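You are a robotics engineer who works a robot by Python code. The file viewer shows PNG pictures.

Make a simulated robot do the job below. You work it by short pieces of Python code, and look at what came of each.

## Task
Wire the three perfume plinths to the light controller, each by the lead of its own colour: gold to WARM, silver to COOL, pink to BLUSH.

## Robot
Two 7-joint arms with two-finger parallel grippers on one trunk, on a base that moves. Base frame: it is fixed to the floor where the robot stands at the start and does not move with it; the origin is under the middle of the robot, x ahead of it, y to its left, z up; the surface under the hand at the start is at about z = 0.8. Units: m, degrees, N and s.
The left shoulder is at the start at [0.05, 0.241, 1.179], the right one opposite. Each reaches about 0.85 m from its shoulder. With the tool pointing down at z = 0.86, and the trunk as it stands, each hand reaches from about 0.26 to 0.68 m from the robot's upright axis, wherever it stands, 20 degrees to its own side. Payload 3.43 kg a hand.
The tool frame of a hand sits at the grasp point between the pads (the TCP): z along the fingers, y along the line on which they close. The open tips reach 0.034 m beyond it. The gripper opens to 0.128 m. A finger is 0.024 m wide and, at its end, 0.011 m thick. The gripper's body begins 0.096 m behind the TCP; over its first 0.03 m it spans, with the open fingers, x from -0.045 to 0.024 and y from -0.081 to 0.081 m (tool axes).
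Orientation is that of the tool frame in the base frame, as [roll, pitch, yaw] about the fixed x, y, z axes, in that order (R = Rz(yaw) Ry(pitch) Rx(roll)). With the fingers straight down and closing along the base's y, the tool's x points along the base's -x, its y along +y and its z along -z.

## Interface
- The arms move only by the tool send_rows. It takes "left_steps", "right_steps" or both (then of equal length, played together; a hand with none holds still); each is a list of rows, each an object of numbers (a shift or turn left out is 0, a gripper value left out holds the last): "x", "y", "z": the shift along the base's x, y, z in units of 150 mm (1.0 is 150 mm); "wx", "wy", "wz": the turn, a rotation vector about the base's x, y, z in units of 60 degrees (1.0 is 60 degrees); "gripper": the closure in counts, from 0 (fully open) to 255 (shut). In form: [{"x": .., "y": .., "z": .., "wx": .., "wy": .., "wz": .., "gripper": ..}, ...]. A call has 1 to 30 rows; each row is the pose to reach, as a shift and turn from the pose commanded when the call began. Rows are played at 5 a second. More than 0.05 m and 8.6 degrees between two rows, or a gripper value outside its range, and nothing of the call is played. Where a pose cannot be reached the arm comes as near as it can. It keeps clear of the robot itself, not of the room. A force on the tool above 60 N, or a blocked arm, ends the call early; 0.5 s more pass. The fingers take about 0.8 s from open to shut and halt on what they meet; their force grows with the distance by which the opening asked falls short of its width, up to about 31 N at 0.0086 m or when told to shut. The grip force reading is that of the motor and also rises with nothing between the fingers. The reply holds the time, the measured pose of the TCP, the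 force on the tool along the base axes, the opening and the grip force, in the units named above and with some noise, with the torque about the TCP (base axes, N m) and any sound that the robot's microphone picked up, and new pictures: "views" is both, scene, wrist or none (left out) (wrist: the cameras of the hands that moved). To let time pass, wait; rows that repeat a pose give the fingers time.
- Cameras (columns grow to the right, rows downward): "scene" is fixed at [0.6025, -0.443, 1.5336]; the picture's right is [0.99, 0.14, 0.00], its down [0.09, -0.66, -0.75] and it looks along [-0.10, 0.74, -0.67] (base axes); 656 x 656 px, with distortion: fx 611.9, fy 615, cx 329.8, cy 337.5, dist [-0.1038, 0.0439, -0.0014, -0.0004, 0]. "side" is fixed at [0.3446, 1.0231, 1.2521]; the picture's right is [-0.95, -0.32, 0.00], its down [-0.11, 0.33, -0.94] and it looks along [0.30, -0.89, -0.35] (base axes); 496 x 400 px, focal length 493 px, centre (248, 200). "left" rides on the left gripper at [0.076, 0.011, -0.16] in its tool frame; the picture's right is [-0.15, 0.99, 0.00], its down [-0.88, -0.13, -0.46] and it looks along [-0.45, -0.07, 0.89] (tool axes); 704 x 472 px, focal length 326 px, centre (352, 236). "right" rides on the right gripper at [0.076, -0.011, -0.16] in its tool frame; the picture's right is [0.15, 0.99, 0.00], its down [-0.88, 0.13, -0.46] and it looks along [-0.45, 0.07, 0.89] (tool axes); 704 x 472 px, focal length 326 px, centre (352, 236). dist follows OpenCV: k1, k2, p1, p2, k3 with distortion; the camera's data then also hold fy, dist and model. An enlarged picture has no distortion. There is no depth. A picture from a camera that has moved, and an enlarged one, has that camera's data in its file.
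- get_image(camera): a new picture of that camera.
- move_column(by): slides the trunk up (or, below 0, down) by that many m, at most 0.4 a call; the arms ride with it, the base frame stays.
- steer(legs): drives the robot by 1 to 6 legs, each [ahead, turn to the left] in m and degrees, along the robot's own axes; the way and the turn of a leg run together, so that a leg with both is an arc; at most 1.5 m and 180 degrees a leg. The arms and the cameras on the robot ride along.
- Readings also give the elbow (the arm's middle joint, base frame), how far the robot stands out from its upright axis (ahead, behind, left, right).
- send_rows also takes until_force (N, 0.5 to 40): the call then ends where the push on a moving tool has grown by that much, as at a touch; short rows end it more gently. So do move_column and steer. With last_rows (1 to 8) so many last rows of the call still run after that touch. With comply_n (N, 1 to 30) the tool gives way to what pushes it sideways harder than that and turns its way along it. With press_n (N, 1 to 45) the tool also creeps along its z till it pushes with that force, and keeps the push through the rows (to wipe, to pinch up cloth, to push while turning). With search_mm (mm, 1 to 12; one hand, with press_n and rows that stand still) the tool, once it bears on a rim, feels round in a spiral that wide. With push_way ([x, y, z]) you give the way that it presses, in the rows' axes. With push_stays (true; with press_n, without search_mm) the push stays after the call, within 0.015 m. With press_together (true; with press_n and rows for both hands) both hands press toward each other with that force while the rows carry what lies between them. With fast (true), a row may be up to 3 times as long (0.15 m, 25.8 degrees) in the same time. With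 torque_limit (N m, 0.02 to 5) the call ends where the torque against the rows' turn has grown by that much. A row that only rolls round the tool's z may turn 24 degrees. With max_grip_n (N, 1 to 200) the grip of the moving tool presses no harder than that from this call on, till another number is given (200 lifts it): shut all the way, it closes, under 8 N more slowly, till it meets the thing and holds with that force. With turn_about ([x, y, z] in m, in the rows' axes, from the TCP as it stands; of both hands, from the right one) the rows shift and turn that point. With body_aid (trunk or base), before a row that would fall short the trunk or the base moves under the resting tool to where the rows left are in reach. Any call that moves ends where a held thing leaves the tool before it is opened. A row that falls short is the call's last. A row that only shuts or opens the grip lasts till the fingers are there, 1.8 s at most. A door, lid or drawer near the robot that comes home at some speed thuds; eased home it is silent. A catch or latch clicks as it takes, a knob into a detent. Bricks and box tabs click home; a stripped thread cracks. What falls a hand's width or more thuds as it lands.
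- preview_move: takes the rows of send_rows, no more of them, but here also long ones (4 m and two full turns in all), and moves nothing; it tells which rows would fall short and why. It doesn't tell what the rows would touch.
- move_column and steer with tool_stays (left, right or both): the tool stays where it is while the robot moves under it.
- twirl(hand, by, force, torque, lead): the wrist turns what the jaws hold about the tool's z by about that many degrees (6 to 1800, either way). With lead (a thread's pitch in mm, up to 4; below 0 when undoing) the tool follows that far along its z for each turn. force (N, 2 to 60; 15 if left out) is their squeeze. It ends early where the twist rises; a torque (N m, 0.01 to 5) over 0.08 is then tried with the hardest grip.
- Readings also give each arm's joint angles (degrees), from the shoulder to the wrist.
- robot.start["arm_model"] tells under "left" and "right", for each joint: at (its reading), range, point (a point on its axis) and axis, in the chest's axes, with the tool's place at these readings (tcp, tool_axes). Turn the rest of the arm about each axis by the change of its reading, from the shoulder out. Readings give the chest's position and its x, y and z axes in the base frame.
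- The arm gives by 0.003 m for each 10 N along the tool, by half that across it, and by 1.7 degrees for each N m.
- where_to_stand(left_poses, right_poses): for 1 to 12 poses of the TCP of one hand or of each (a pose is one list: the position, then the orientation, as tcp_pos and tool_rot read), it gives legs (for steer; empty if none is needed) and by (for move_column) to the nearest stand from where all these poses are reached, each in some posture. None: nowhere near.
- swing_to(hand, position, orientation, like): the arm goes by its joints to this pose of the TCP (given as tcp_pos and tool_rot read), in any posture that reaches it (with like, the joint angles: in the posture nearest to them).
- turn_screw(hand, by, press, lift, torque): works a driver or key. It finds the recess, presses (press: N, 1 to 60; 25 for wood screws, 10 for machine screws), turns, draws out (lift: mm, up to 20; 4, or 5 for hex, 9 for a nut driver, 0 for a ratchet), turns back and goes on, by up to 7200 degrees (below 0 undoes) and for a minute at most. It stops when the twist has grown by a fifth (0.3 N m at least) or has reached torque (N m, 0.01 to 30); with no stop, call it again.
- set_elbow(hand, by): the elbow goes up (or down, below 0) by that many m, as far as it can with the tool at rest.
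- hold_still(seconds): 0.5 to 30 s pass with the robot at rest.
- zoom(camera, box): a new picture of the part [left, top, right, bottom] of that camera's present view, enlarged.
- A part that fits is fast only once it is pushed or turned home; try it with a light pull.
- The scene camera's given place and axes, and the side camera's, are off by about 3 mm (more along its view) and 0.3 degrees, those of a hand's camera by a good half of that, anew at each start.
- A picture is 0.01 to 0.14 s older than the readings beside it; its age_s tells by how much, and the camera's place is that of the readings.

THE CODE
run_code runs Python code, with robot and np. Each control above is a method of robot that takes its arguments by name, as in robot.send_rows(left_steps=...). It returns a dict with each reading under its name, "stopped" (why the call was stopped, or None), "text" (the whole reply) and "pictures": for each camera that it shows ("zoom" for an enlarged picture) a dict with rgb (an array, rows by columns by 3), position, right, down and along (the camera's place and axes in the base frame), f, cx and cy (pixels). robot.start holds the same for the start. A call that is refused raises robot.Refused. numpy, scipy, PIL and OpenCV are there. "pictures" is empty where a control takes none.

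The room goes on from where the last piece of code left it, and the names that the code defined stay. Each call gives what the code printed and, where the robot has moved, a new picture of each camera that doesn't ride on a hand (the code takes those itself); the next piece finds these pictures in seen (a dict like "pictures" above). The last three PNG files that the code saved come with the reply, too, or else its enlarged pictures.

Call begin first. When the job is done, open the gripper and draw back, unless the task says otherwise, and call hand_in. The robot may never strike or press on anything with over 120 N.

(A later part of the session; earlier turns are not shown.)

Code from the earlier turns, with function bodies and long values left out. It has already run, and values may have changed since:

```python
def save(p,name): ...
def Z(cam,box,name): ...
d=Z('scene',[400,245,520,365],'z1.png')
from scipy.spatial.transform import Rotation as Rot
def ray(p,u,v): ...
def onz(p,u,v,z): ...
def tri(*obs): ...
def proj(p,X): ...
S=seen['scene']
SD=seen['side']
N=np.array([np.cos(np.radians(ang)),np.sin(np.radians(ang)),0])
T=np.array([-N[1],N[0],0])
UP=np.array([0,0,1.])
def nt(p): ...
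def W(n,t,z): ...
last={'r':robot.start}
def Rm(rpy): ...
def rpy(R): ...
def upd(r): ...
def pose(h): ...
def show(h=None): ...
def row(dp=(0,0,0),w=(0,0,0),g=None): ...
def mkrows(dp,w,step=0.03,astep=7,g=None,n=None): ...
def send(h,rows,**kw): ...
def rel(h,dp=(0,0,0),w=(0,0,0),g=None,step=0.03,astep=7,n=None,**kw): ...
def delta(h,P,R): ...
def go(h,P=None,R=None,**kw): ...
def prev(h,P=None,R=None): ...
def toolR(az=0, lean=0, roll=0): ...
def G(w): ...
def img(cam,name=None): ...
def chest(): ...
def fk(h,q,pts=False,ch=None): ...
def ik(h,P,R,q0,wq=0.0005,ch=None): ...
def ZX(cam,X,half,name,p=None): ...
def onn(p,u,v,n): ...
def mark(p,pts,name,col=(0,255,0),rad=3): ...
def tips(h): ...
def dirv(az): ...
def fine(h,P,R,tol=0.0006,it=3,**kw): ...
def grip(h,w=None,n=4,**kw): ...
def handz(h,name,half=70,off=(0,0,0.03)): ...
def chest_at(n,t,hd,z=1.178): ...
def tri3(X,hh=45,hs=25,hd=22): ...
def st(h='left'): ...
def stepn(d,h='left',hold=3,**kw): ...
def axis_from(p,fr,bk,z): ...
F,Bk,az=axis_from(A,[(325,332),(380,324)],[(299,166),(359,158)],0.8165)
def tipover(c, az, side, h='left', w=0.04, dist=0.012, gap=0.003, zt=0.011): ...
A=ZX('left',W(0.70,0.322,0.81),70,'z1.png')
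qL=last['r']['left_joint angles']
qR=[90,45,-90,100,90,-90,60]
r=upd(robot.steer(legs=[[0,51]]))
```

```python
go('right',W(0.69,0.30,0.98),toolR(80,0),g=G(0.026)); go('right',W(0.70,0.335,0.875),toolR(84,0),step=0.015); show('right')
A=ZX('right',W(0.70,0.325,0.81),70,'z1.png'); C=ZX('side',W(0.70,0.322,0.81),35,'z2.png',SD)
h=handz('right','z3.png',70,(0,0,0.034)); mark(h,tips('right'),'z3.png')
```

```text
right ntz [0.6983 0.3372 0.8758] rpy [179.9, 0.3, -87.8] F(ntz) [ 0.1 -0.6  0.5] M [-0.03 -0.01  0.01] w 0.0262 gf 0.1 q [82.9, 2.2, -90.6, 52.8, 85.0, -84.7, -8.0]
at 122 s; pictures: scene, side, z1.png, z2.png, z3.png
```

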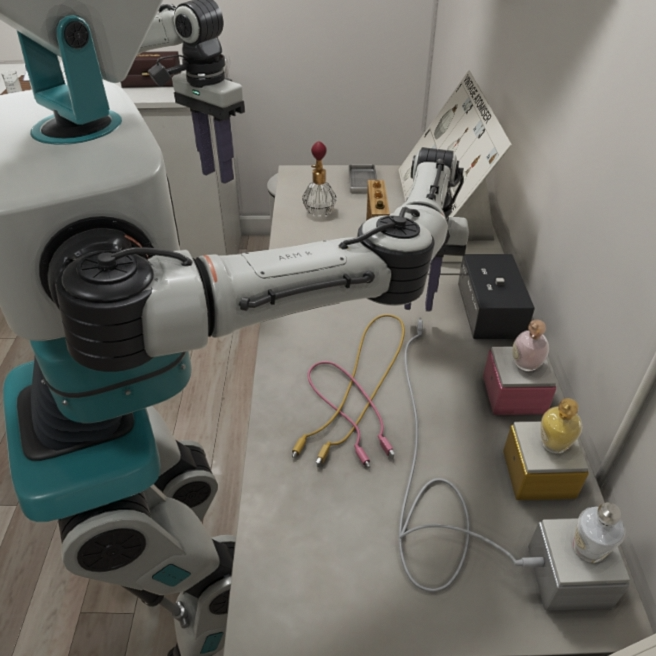

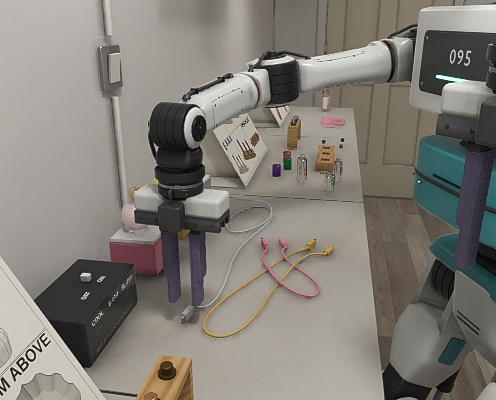

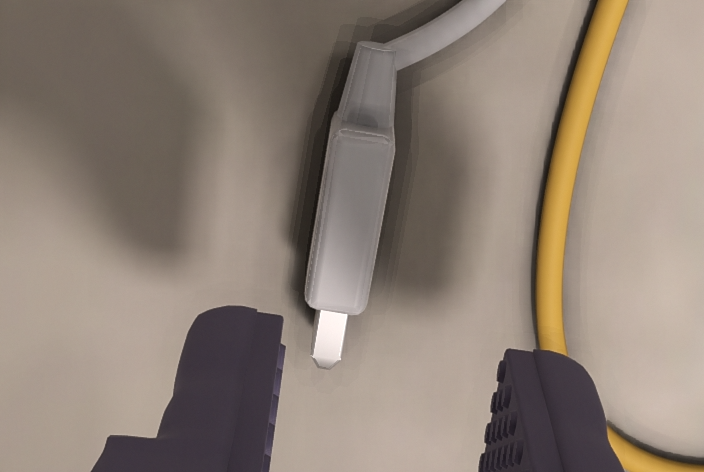

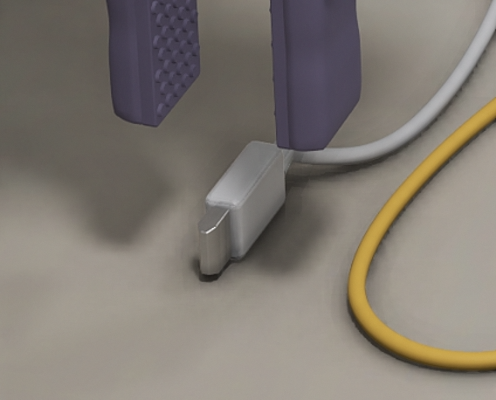

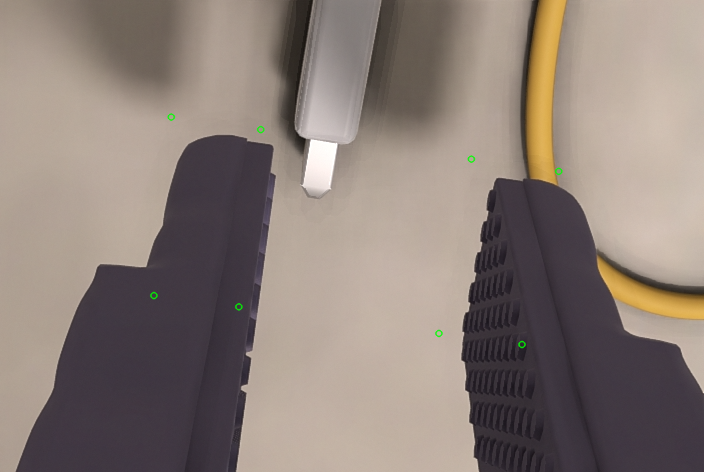

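```python
CORR={'right':np.array([0.0015,-0.0022,0]),'left':np.array([0.0007,-0.0005,0])}
def cor(p,h):
    q=dict(p); q['position']=np.array(p['position'])+pose(h)[1]@CORR[h]; return q
A=cor(A,'right')
F,Bk,az=axis_from(A,[(309,308),(362,315)],[(333,134),(393,143)],0.8165)
def settle(h,P,R,n=3):
    go(h,P,R,step=0.006)
    for i in range(n):
        dp,w=delta(h,P,R)
        if np.linalg.norm(dp)<0.0011 and np.linalg.norm(w)<0.5: break
        send(h,[row(dp*0.6,w*0.6)]*3)
    dp,w=delta(h,P,R); print('err mm',(nt(dp)*1000).round(1),'deg',nt(w).round(2))
P=F+dirv(az)*0.0132; P[2]=0.8365
go('right',P+0.02*UP,toolR(az,0),step=0.01,g=G(0.022)); settle('right',P,toolR(az,0)); st('right')
h=handz('right','z1.png',70,(0.005,0,0.03)); C=ZX('side',P-0.028*UP,35,'z2.png',SD)
```

```text
front [0.7042 0.3321 0.8165] back [0.7013 0.3081 0.8165] len 0.0242 az 83.1 width 0.0074
err mm [ 0.4  0.7 -0.6] deg [ 0.2  -0.02 -0.17]
ntz mm [705.3 344.5 837.1] F [0.1 0.4 0.4] M [ 0.02 -0.02  0.  ] w 0.0224 0.1
at 125 s; pictures: scene, side, z1.png, z2.png
```

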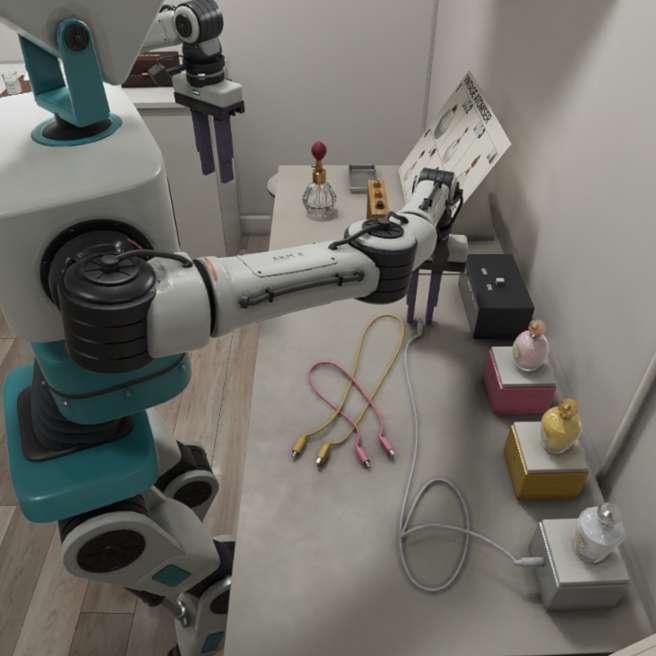

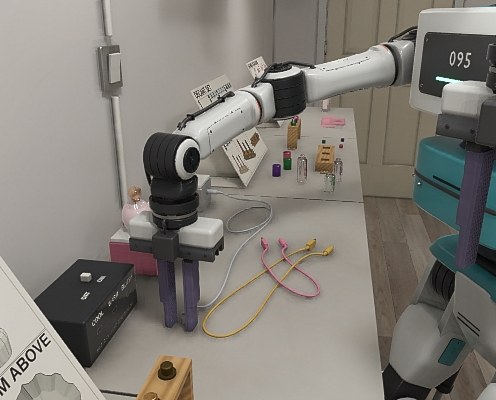

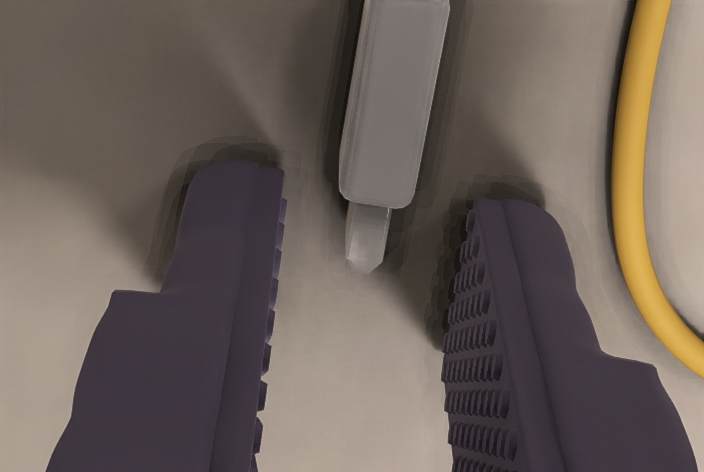

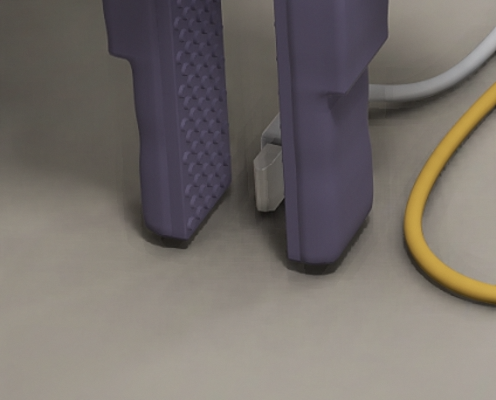

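```python
grip('right'); st('right')
rel('right',[0,0,0.04],step=0.01); st('right')
h=handz('right','z1.png',70,(0.015,0,0.03)); P,R=pose('right'); C=ZX('side',P-0.028*UP,35,'z2.png',SD); B=ZX('scene',P-0.028*UP,30,'z3.png',S)
```

```text
ntz mm [705.  344.4 837.1] F [0.1 0.  0.1] M [0.01 0.03 0.  ] w 0.0036 30.4  
ntz mm [705.3 344.3 876.5] F [-1.1 -0.6 -0.6] M [0.02 0.02 0.  ] w 0.0036 30.5
at 128 s; pictures: scene, side, z1.png, z2.png, z3.png
```

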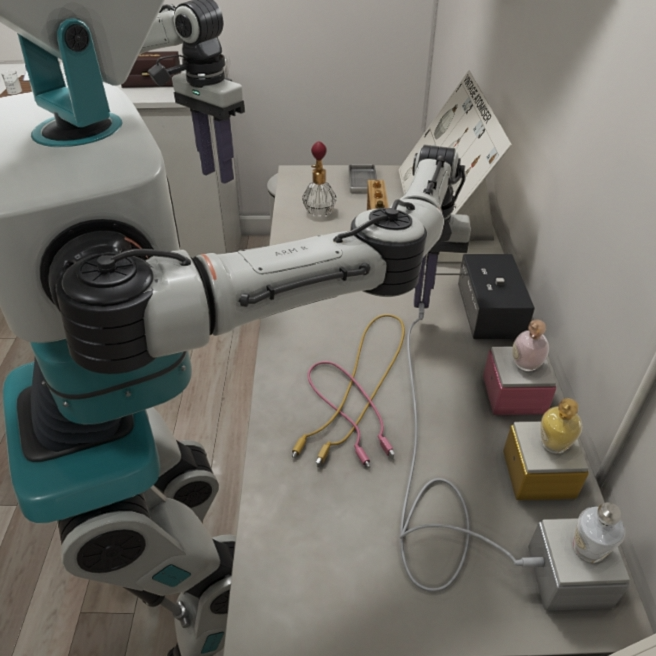

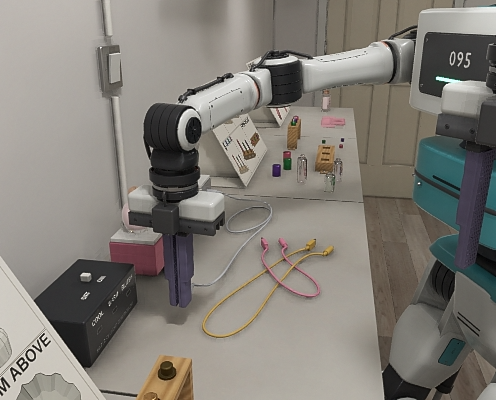

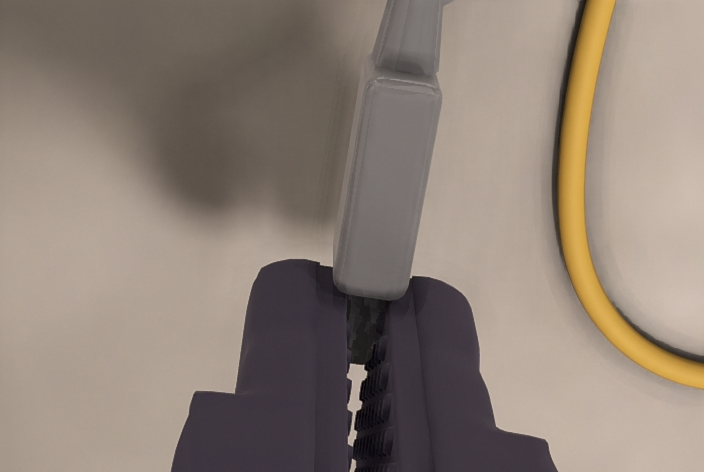

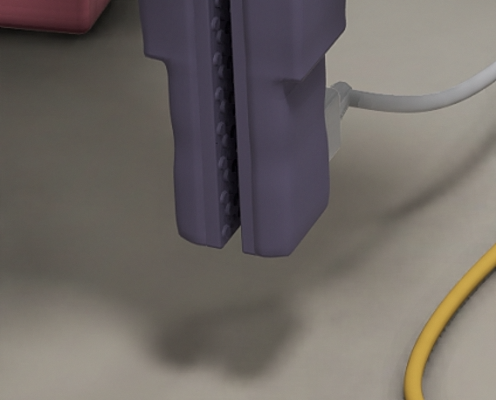

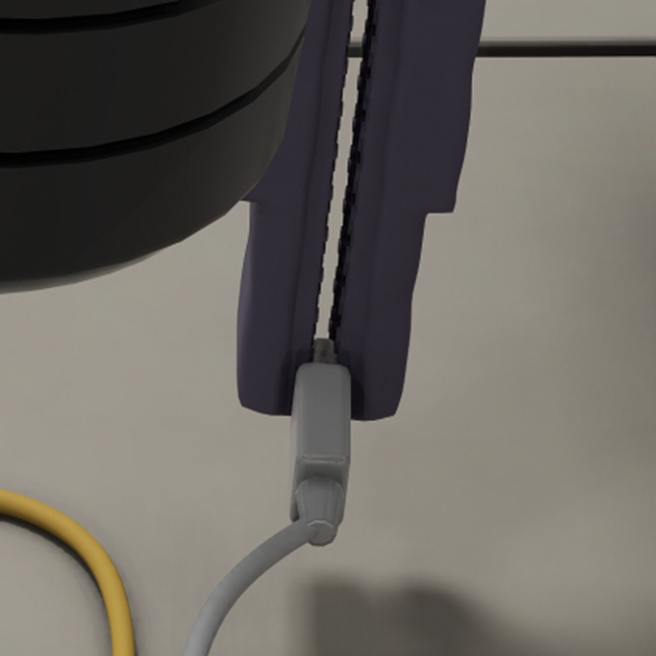

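```python
PF_A=np.array([0.0128,0,0.0286])   # plug front face centre in right tool frame
AZ=15; H=W(0.68,0.25,0.93); RA=toolR(AZ,0,45)
go('right',W(0.70,0.30,0.95),toolR(60,0,0),step=0.015,astep=4)
prev('right',H-RA@PF_A,RA)
go('right',H-RA@PF_A,RA,step=0.015,astep=4); st('right')
r=upd(robot.steer(legs=[[0,-20]],tool_stays='right')); print(r['stopped'],r['robot x, y, heading']); show()
handz('right','z1.png',100,(0.015,0,0.03));
```

```text
every row is in reach
ntz mm [696.8 235.8 951.8] F [ 0.6  0.2 -0.3] M [0.   0.01 0.02] w 0.0036 31.2  
None [0.1633, 0.1355, 13.5]
left ntz [0.4572 0.4286 1.0505] rpy [-179.9, 0.4, -142.0] F(ntz) [-0.3  0.1 -0.6] M [ 0.    0.03 -0.04] w 0.0399 gf 0.1 q [99.5, 75.0, -74.8, 133.6, 108.8, -105.5, 86.3]
right ntz [0.6947 0.2356 0.9514] rpy [135.2, 0.2, -157.0] F(ntz) [-0.2  0.  -0.3] M [0.01 0.01 0.02] w 0.0036 gf 31.5 q [73.6, 15.1, -73.1, 68.8, 106.0, -67.1, 34.9]
at 137 s; pictures: scene, side, z1.png
```

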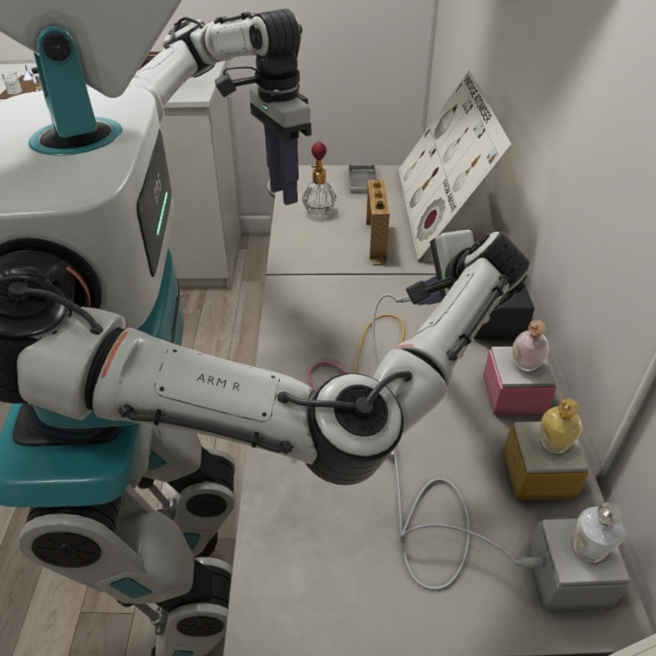

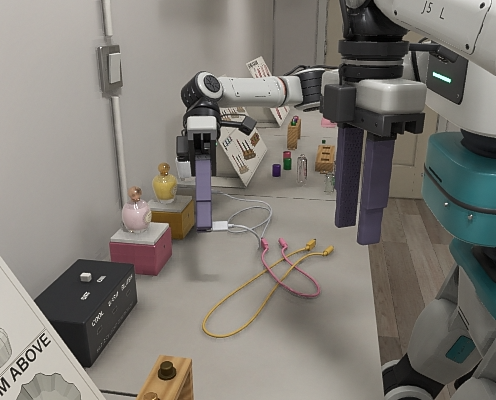

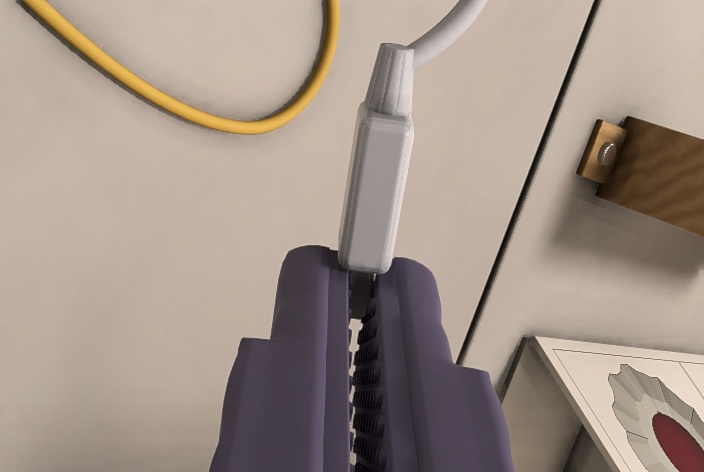

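```python
LEAN=10
def handpose(PFA,flip=False):
    P,R=pose('right'); Hf=P+R@PFA; f=-R[:,0]*(-1 if flip else 1); u=-R[:,2]; l=np.cross(u,f)
    RB=np.column_stack([-f,-u,-l]); RB=Rot.from_rotvec(-RB[:,1]*np.radians(LEAN)).as_matrix()@RB
    return Hf,f,RB,Hf-0.0175*f-0.024*RB[:,2]
Hf,f,RB,PB=handpose(PF_A); print(nt(Hf),np.linalg.det(RB),rpy(RB),rpy(toolR(AZ,10,-45)))
prev('left',PB-0.05*RB[:,2],RB)
go('left',PB-0.12*RB[:,2],RB,g=G(0.034)); go('left',PB-0.04*RB[:,2],RB,step=0.015); show('left')
prev('left',PB,RB)
A=ZX('left',Hf-0.012*f,80,'z1.png'); Bq=ZX('right',Hf-0.012*f,110,'z2.png')
```

```text
[0.6772 0.2518 0.9311] 1.0000000000000004 [-134.3365    7.2267 -149.8653] [-134.5615    7.053  -149.6799]
every row is in reach
left ntz [0.6403 0.2853 0.9734] rpy [-134.2, 7.1, -149.8] F(ntz) [ 0.6  0.3 -0.1] M [0.   0.02 0.01] w 0.0337 gf 0.1 q [77.4, 64.3, -82.5, 116.2, 98.3, -44.8, 59.2]
every row is in reach
at 140 s; pictures: scene, side, z1.png, z2.png
```

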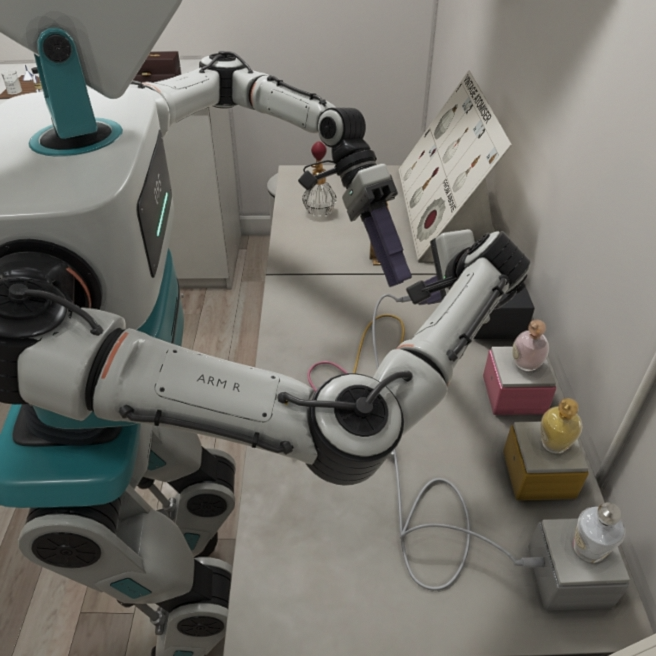

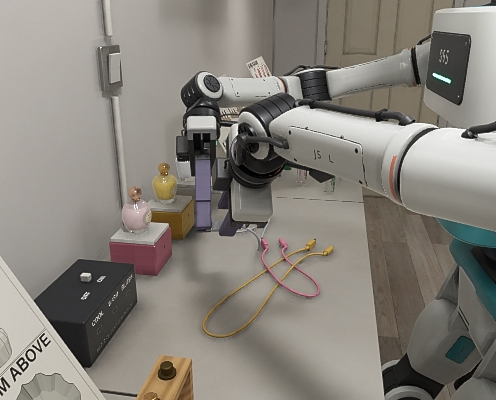

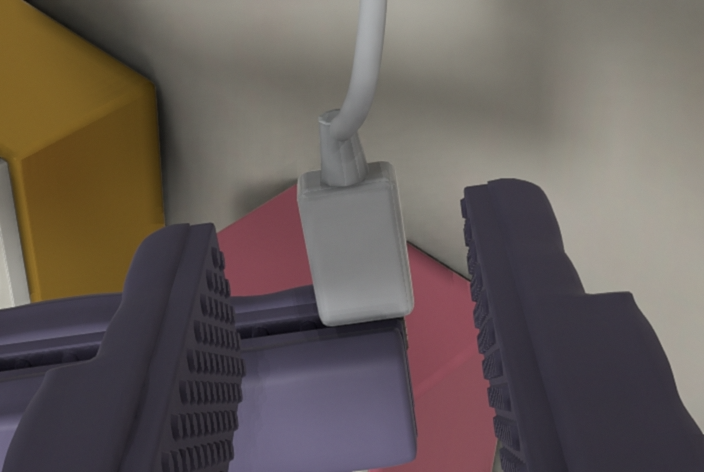

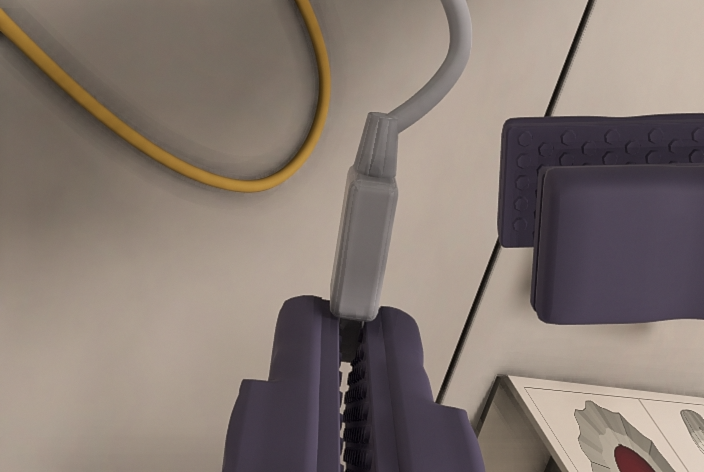

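```python
def onplane(p,u,v,X,nrm):
    o,d=ray(p,u,v); return o+d*((X-o)@nrm)/(d@nrm)
Ac=cor(A,'left'); Bc=cor(Bq,'right')
Hf,f,RB,PB=handpose(PF_A); PR,RR=pose('right'); u=-RR[:,2]; l=np.cross(u,f); M=np.array([f,u,l])
for uv in [(322,326),(413,316),(300,195),(397,183)]: print((M@(onplane(Ac,*uv,Hf+0.0043*l,l)-Hf)*1000).round(1))
X,e=tri((Ac,322,326),(Bc,378,320)); print((M@(X-Hf)*1000).round(1),e)
X,e=tri((Ac,300,195),(Bc,397,184)); print((M@(X-Hf)*1000).round(1),e)
go('left',PB-0.015*RB[:,2]-0.001*f,RB,step=0.006); st()
A=ZX('left',Hf-0.012*f,80,'z1.png'); Bq=ZX('right',Hf-0.012*f,90,'z2.png')
```

```text
[1.  7.5 4.3]
[ 1.4 -7.9  4.3]
[-24.    7.2   4.3]
[-23.7  -8.3   4.3]
[-0.4  7.1  5.1] [0.0008, 0.0008]
[-25.    6.9   4.3] [0.0009, 0.0009]
ntz mm [645.  269.8 958.2] F [ 0.4  0.4 -0.4] M [ 0.01 -0.03  0.03] w 0.0337 0.0
at 141 s; pictures: scene, side, z1.png, z2.png
```

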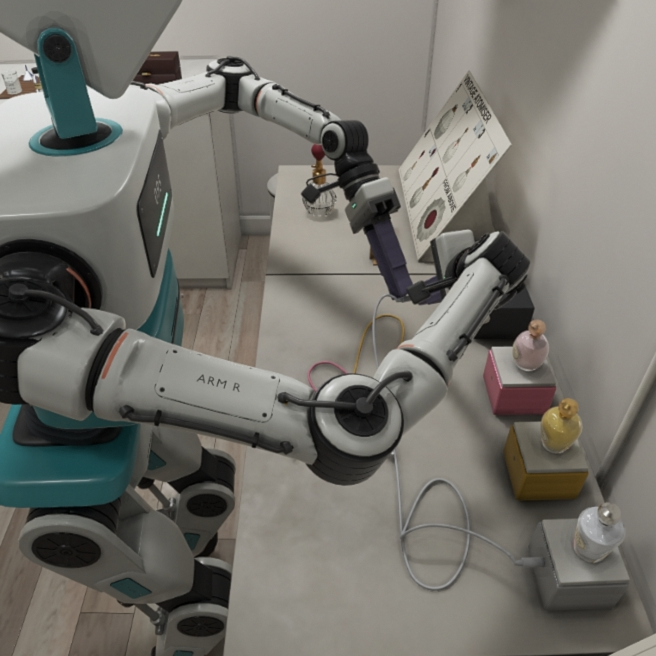

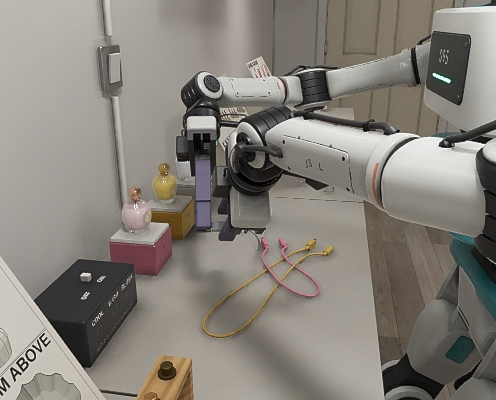

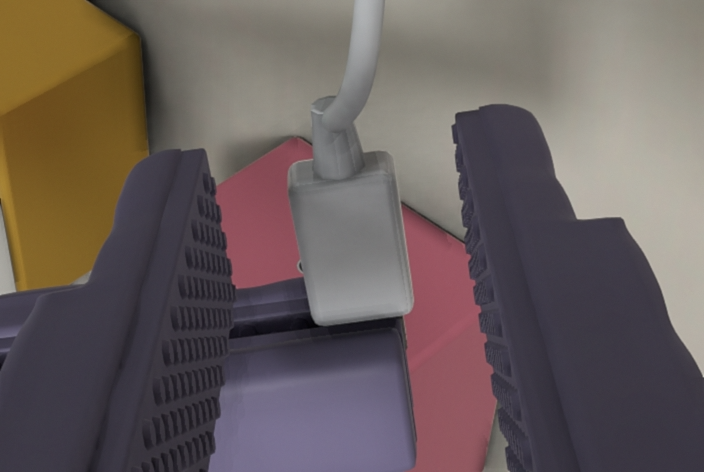

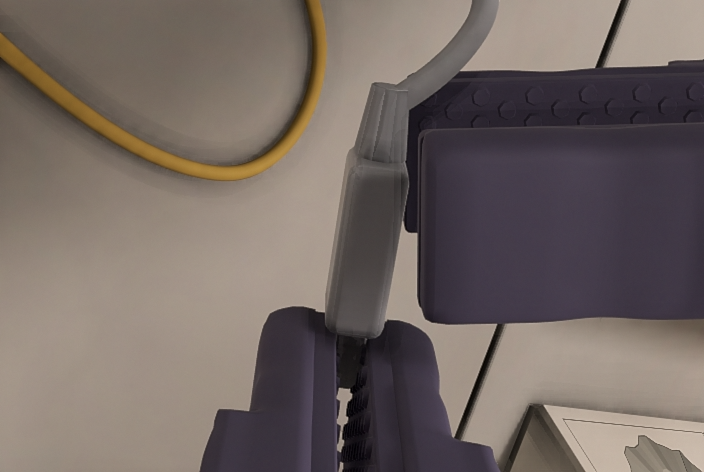

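```python
Hf,f,RB,PB=handpose(PF_A)
settle('left',PB-0.0003*u,RB); st('left'); st('right')
A=ZX('left',Hf-0.012*f,80,'z1.png')
send('left',[row(g=G(0.022))]*2); grip('left',max_grip_n=200); st('left'); st('right')
Bq=ZX('right',Hf-0.012*f,90,'z2.png')
A=ZX('left',Hf-0.012*f,80,'z3.png')
```

```text
err mm [-1.2  0.2 -0.1] deg [-0.2  -0.19 -0.07]
ntz mm [653.5 262.2 947.3] F [ 0.1 -0.1  0.2] M [-0.01  0.01 -0.03] w 0.0337 0.1  
ntz mm [694.9 235.3 951.4] F [0.  0.4 0.2] M [-0.   -0.02  0.  ] w 0.0036 30.7  
ntz mm [653.6 262.2 947.3] F [-0.1  0.1  0.2] M [-0.   -0.07  0.  ] w 0.0149 30.9  
ntz mm [694.9 235.3 951.3] F [-0.1 -0.1 -0.3] M [-0.01  0.    0.03] w 0.0036 30.9
at 147 s; pictures: scene, side, z1.png, z2.png, z3.png
```

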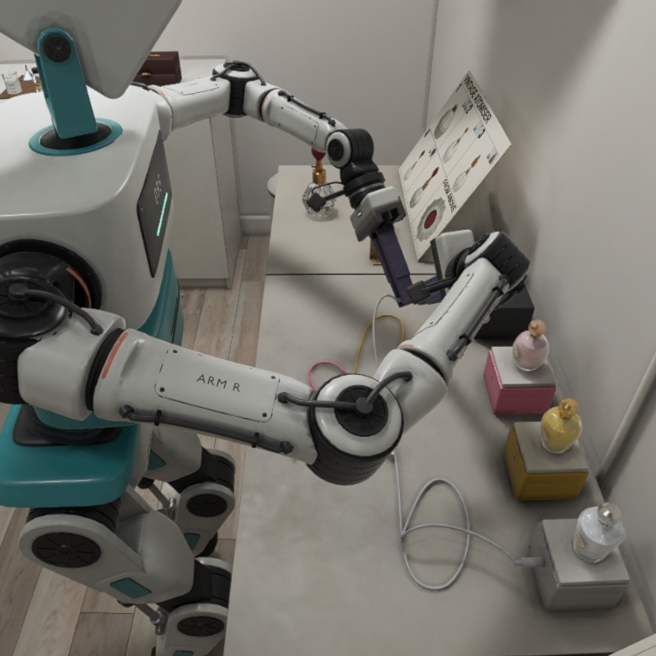

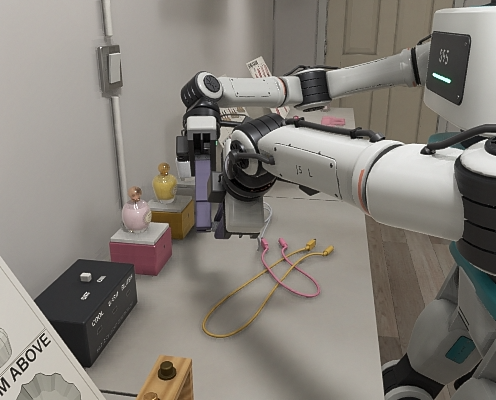

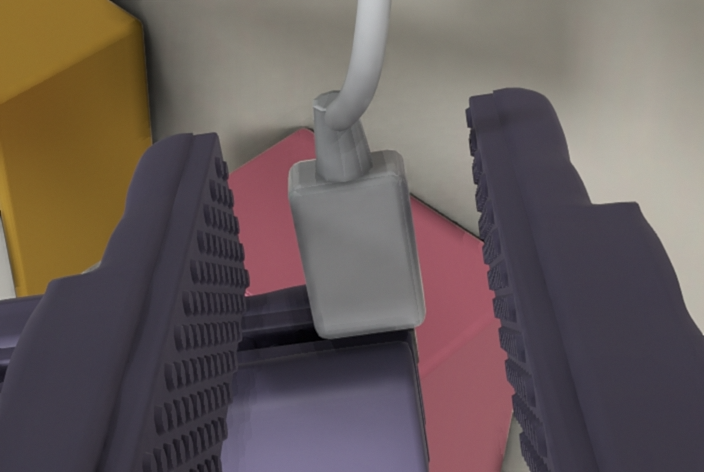

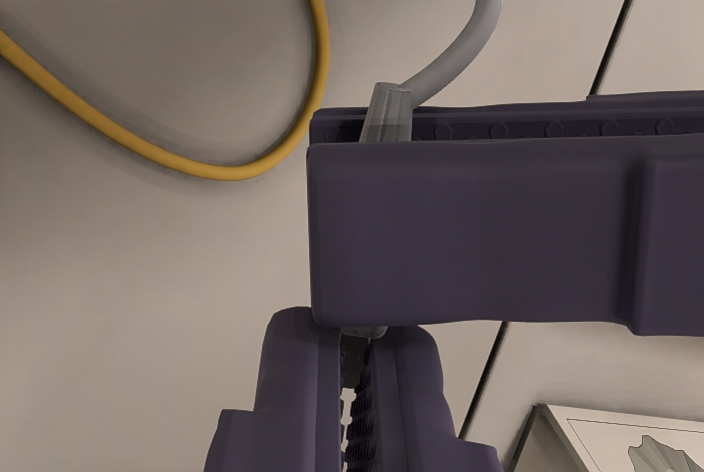

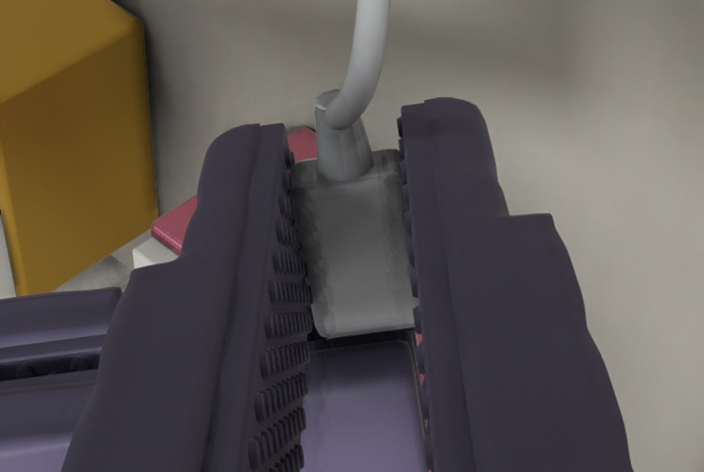

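```python
def release_right(f):
    global PF_B,AX_B
    PL,RL=pose('left'); PF_B=RL.T@(Hf-PL); AX_B=RL.T@f; print('plug in left',PF_B,AX_B)
    grip('right',0.018); st('right')
    PR,RR=pose('right')
    rel('right',0.006*f,n=2); rel('right',0.004*f-0.07*RR[:,2],step=0.015); st('right'); st('left')
release_right(f)
go('right',W(0.60,0.0,1.05),toolR(0,0,20)); go('right',W(0.45,-0.28,1.05),toolR(0,0)); show('right')
RI=toolR(0,LEAN)
def plugpose(n,t,z): return W(n,t,z)-RI@PF_B
prev('left',plugpose(0.77,0.426,0.841),RI)
go('left',plugpose(0.72,0.36,0.90),RI,step=0.015,astep=4); st()
```

```text
plug in left [-0.0161  0.      0.0265] [-0.9849 -0.0023  0.1729]
ntz mm [694.9 235.3 951.3] F [ 0.3  0.  -0.3] M [-0.02 -0.02 -0.03] w 0.0186 0.0  
ntz mm [ 717.5  190.2 1001.8] F [-0.3 -0.6  1. ] M [-0.01  0.03  0.01] w 0.0186 0.1  
ntz mm [653.5 262.3 947.1] F [-0.6  0.8  0.8] M [-0.01 -0.03  0.  ] w 0.0149 31.1  
right ntz [ 0.4487 -0.2814  1.0497] rpy [179.7, 0.1, -171.4] F(ntz) [-0.3 -0.1  0.3] M [ 0.01 -0.02 -0.03] w 0.0186 gf 0.1 q [91.1, 106.7, -64.5, 134.4, 109.2, -108.7, 35.5]
every row is in reach
ntz mm [698.3 361.3 923.6] F [-0.7  0.8  0.4] M [0.   0.03 0.03] w 0.0149 31.4
at 158 s; pictures: scene, side
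```

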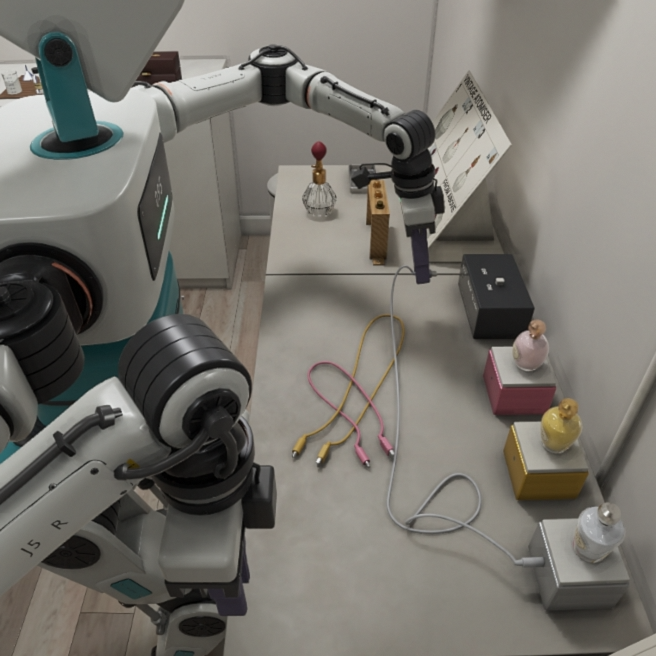

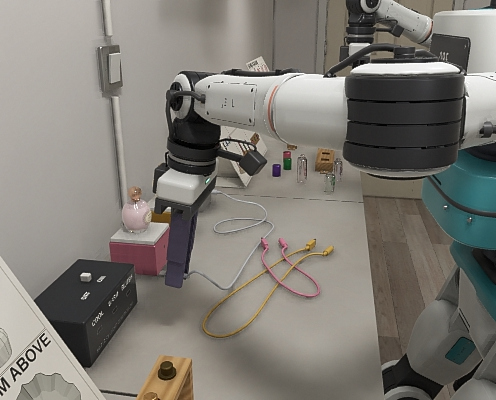

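```python
print('poster corner',nt(onz(d,99,101,0.8)), 'top', nt(W(0,0,0)+ (lambda o,dd:o+dd*((0.53-o@T)/(dd@T)))(*ray(S,511,147))))
go('left',plugpose(0.755,0.426,0.86),RI,step=0.012)
go('left',plugpose(0.778,0.426,0.8405),RI,step=0.006); upd(robot.hold_still(seconds=0.5)); st()
A,B,C=tri3(W(0.79,0.426,0.841),hh=45,hs=18,hd=28)
```

```text
poster corner [0.7257 0.5318 0.8   ] top [0.8736 0.53   1.0577]
ntz mm [757.7 424.1 865.6] F [-0.  -0.  -0.1] M [ 0.01 -0.01 -0.01] w 0.0149 31.0
at 162 s; pictures: scene, side, z1.png, z2.png, z3.png
```

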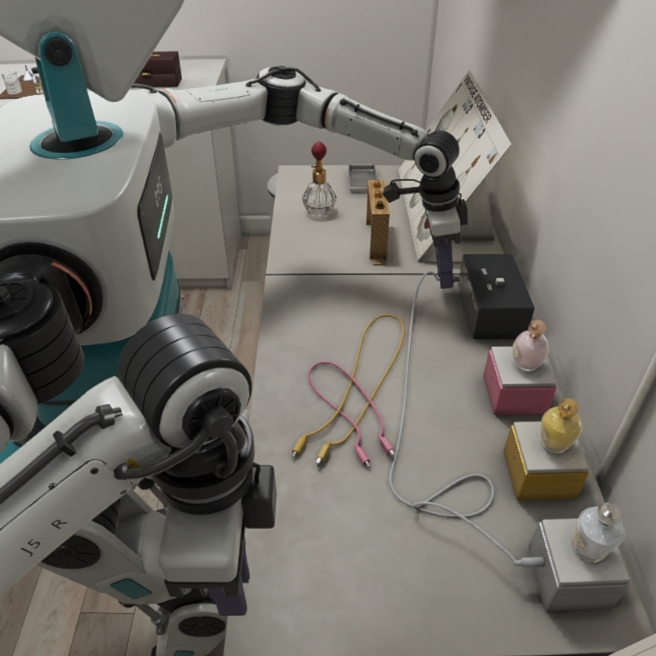

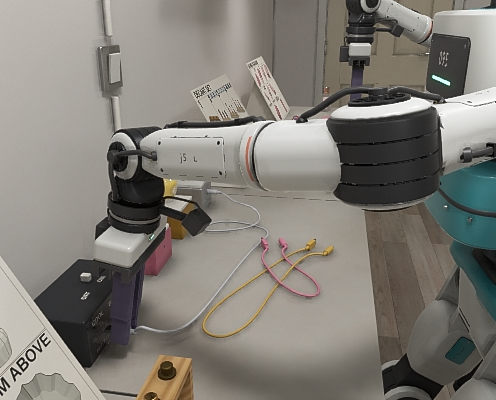

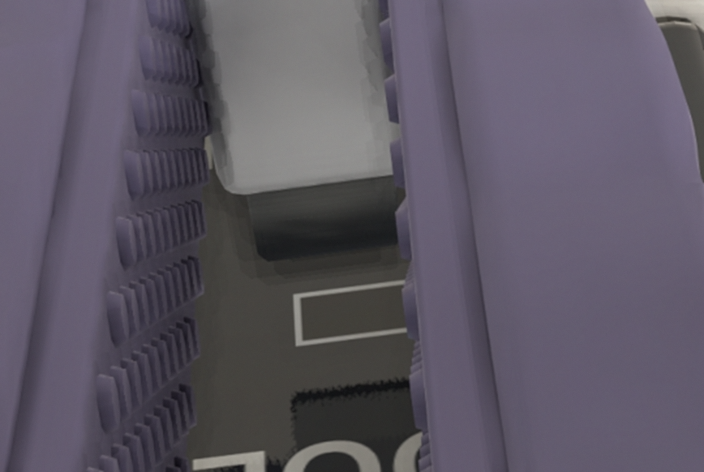

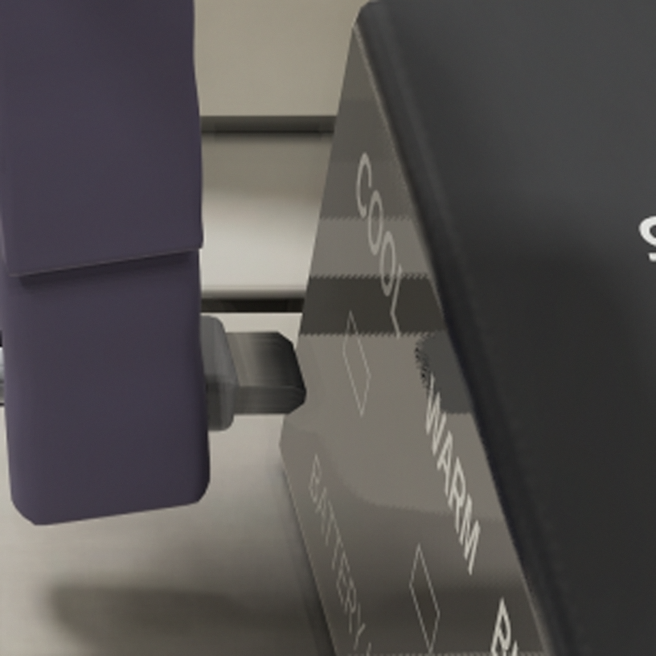

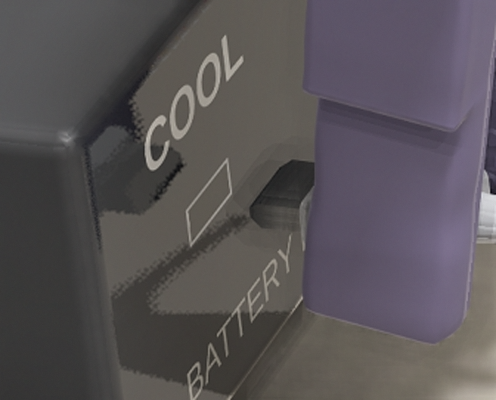

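```python
def offs(X0,*obs):
    Am=[];bm=[]
    for p,bl,so in obs:
        o,d1=ray(p,*bl); _,d2=ray(p,*so)
        a1=np.arctan2(d1@UP,d1@T); a2=np.arctan2(d2@UP,d2@T)
        v=nt(X0-o); dist=np.hypot(v[1],v[2]); m=np.array([-np.sin(a2),np.cos(a2)])
        Am.append(m); bm.append(np.sin(a2-a1)*dist*1000); print('  normal(t,z)',m.round(2),'socket-plug mm',round(bm[-1],2))
    s=np.linalg.lstsq(np.array(Am),np.array(bm),rcond=None)[0]; print('move dt,dz mm',s.round(2)); return s
X0=W(0.7965,0.426,0.84)
offs(X0,(B,(260,373.5),(356.5,363)),(C,(285,193),(209,202)))
Ac=cor(A,'left')
print('socket inner left',nt(onn(Ac,300,299,0.7965)),nt(onn(Ac,302,340,0.7965)))
print('blade left',nt(onz(Ac,248,196,0.8428)),nt(onz(Ac,256,245,0.8428)))
print('body left',nt(onz(Ac,226,190,0.8448)))
print('scene blade',nt(onz(B,235,333,0.8428)),nt(onz(B,235,414,0.8383)),'socket',nt(onn(B,351,310,0.7965)),nt(onn(B,362,416,0.7965)))
```

```text
normal(t,z) [0.59 0.81] socket-plug mm 1.29
  normal(t,z) [ 0.61 -0.79] socket-plug mm 2.66
move dt,dz mm [ 3.31 -0.82]
socket inner left [0.7965 0.4203 0.8393] [0.7965 0.4203 0.8447]
blade left [0.782  0.418  0.8428] [0.7872 0.4178 0.8428]
body left [0.7795 0.4165 0.8448]
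scene blade [0.7799 0.4241 0.8428] [0.7787 0.4128 0.8383] socket [0.7965 0.4321 0.8406] [0.7965 0.4181 0.8339]
at 162 s; pictures: none, as the robot has not moved
```

```python
rel('left',W(0.006,0.0031,-0.0008),n=4); upd(robot.hold_still(seconds=0.5)); st()
A,B,C=tri3(W(0.79,0.426,0.841),hh=45,hs=18,hd=28)
```

```text
ntz mm [763.3 428.4 864.4] F [-0.4 -0.  -0.1] M [ 0.05 -0.02 -0.01] w 0.0149 31.2
at 163 s; pictures: scene, side, z1.png, z2.png, z3.png
```

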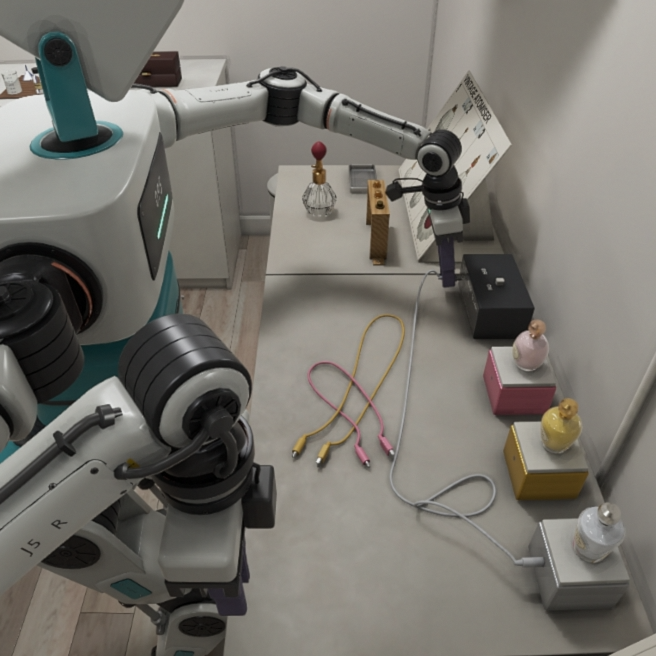

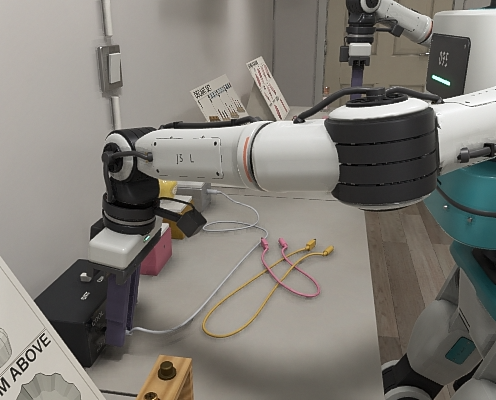

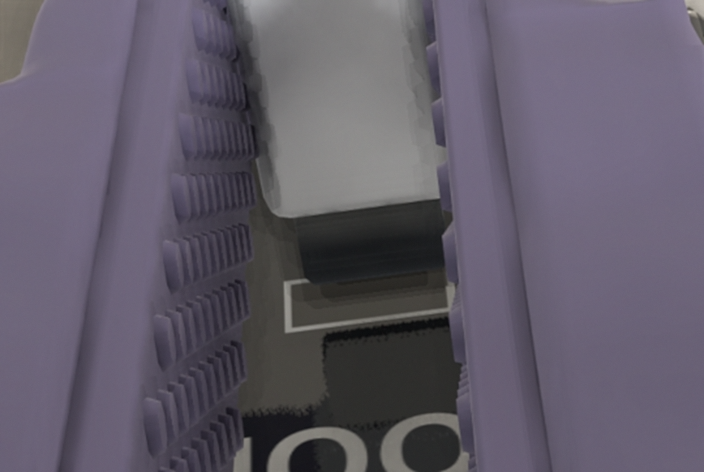

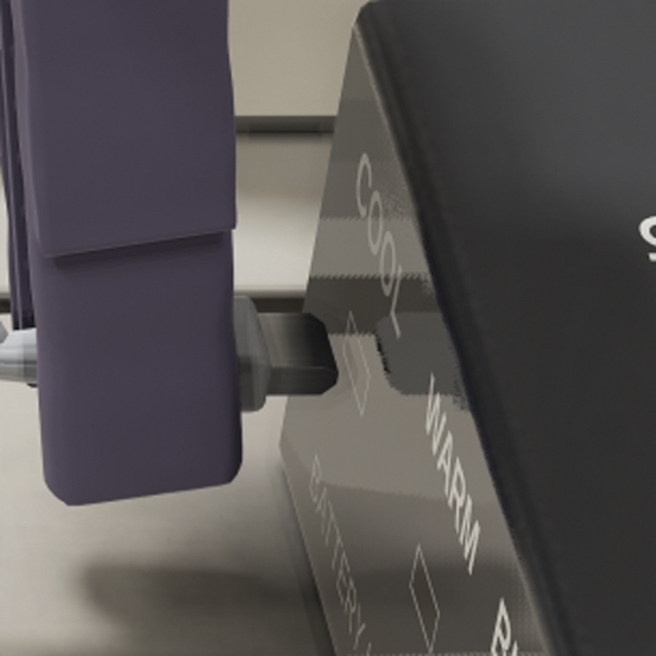

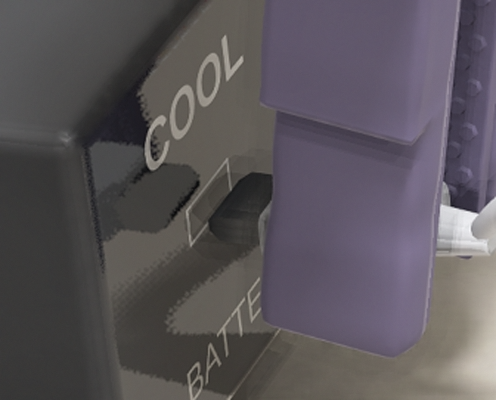

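```python
s=offs(X0,(B,(295,353.5),(356.5,363)),(C,(243,208),(209,202)))
Ac=cor(A,'left')
print('socket inner left',nt(onn(Ac,291,286,0.7965)),nt(onn(Ac,292,326,0.7965)))
print('blade left',nt(onz(Ac,297,220,0.8428)),nt(onz(Ac,304,268,0.8428)))
stepn((1.5,-1.0,-0.4))
A,B,C=tri3(W(0.79,0.426,0.841),hh=45,hs=18,hd=28)
```

```text
normal(t,z) [0.59 0.81] socket-plug mm -1.25
  normal(t,z) [ 0.61 -0.79] socket-plug mm -0.32
move dt,dz mm [-1.3 -0.6]
socket inner left [0.7965 0.4192 0.8377] [0.7965 0.4193 0.8431]
blade left [0.7856 0.4213 0.8428] [0.7907 0.4212 0.8428]
ntz mm [765.3 427.3 864.2] F [ 0.1  0.1 -0.2] M [-0.03  0.01 -0.01] w 0.0149 31.0
at 164 s; pictures: scene, side, z1.png, z2.png, z3.png
```

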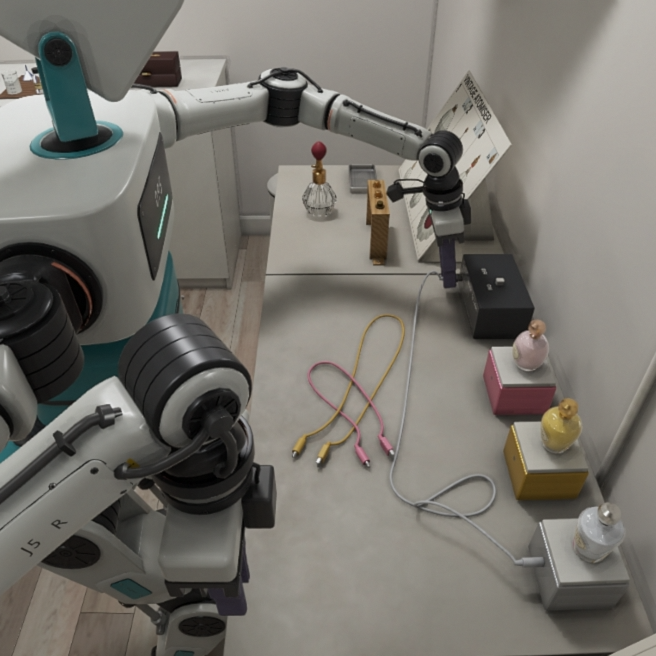

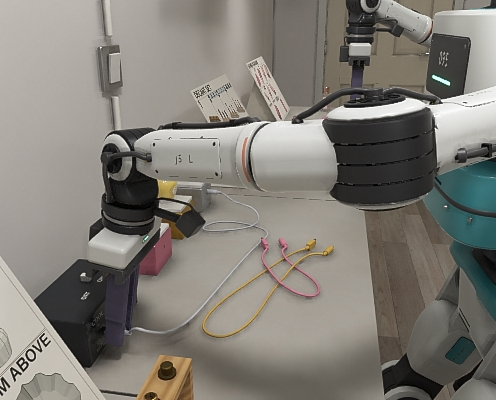

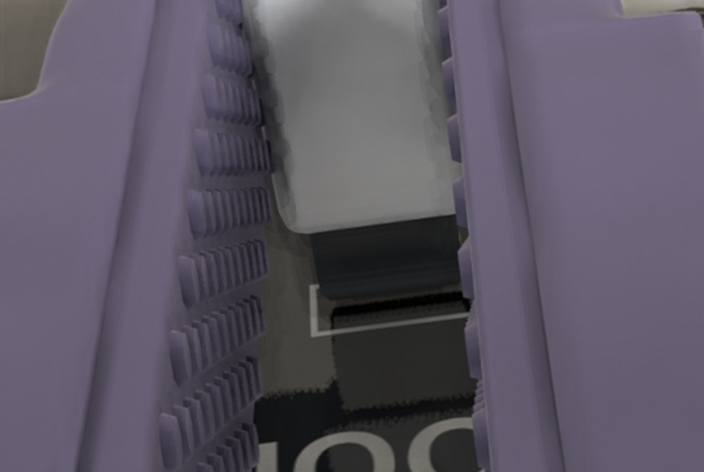

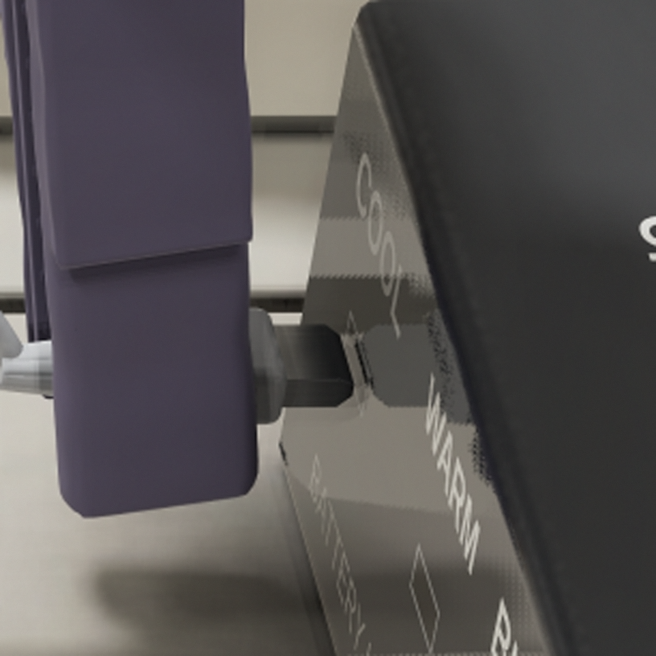

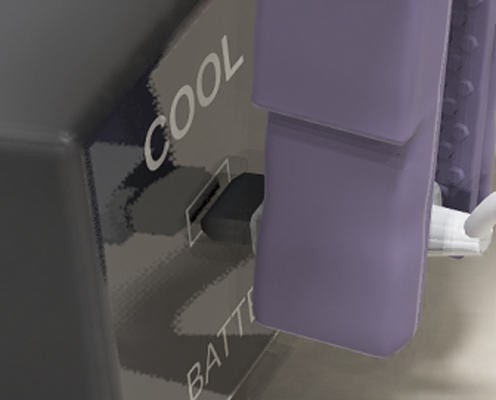

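```python
stepn((1,0,0.3))
for i in range(8):
    F=stepn((1,0,0))
    if F[0]<-5: break
A,B,C=tri3(W(0.79,0.426,0.841),hh=45,hs=18,hd=28)
```

```text
ntz mm [764.8 426.6 863.8] F [-0.2 -0.2 -0.1] M [ 0.    0.01 -0.02] w 0.0149 31.5  
ntz mm [768.  428.  863.3] F [-1.  -0.4 -0.2] M [ 0.01  0.18 -0.03] w 0.0149 30.6  
ntz mm [768.4 427.6 863.2] F [-2.3  0.6 -0.1] M [0.01 0.14 0.01] w 0.0149 30.5  
ntz mm [768.6 427.  864.2] F [-2.6  1.3 -0.4] M [0.03 0.09 0.06] w 0.0149 31.6  
ntz mm [769.1 427.1 864.3] F [-4.8  0.3 -0.2] M [0.04 0.16 0.02] w 0.0149 31.0  
ntz mm [769.8 428.  863.7] F [-5.9  1.  -0.2] M [0.01 0.19 0.02] w 0.0149 31.5
at 170 s; pictures: scene, side, z1.png, z2.png, z3.png
```

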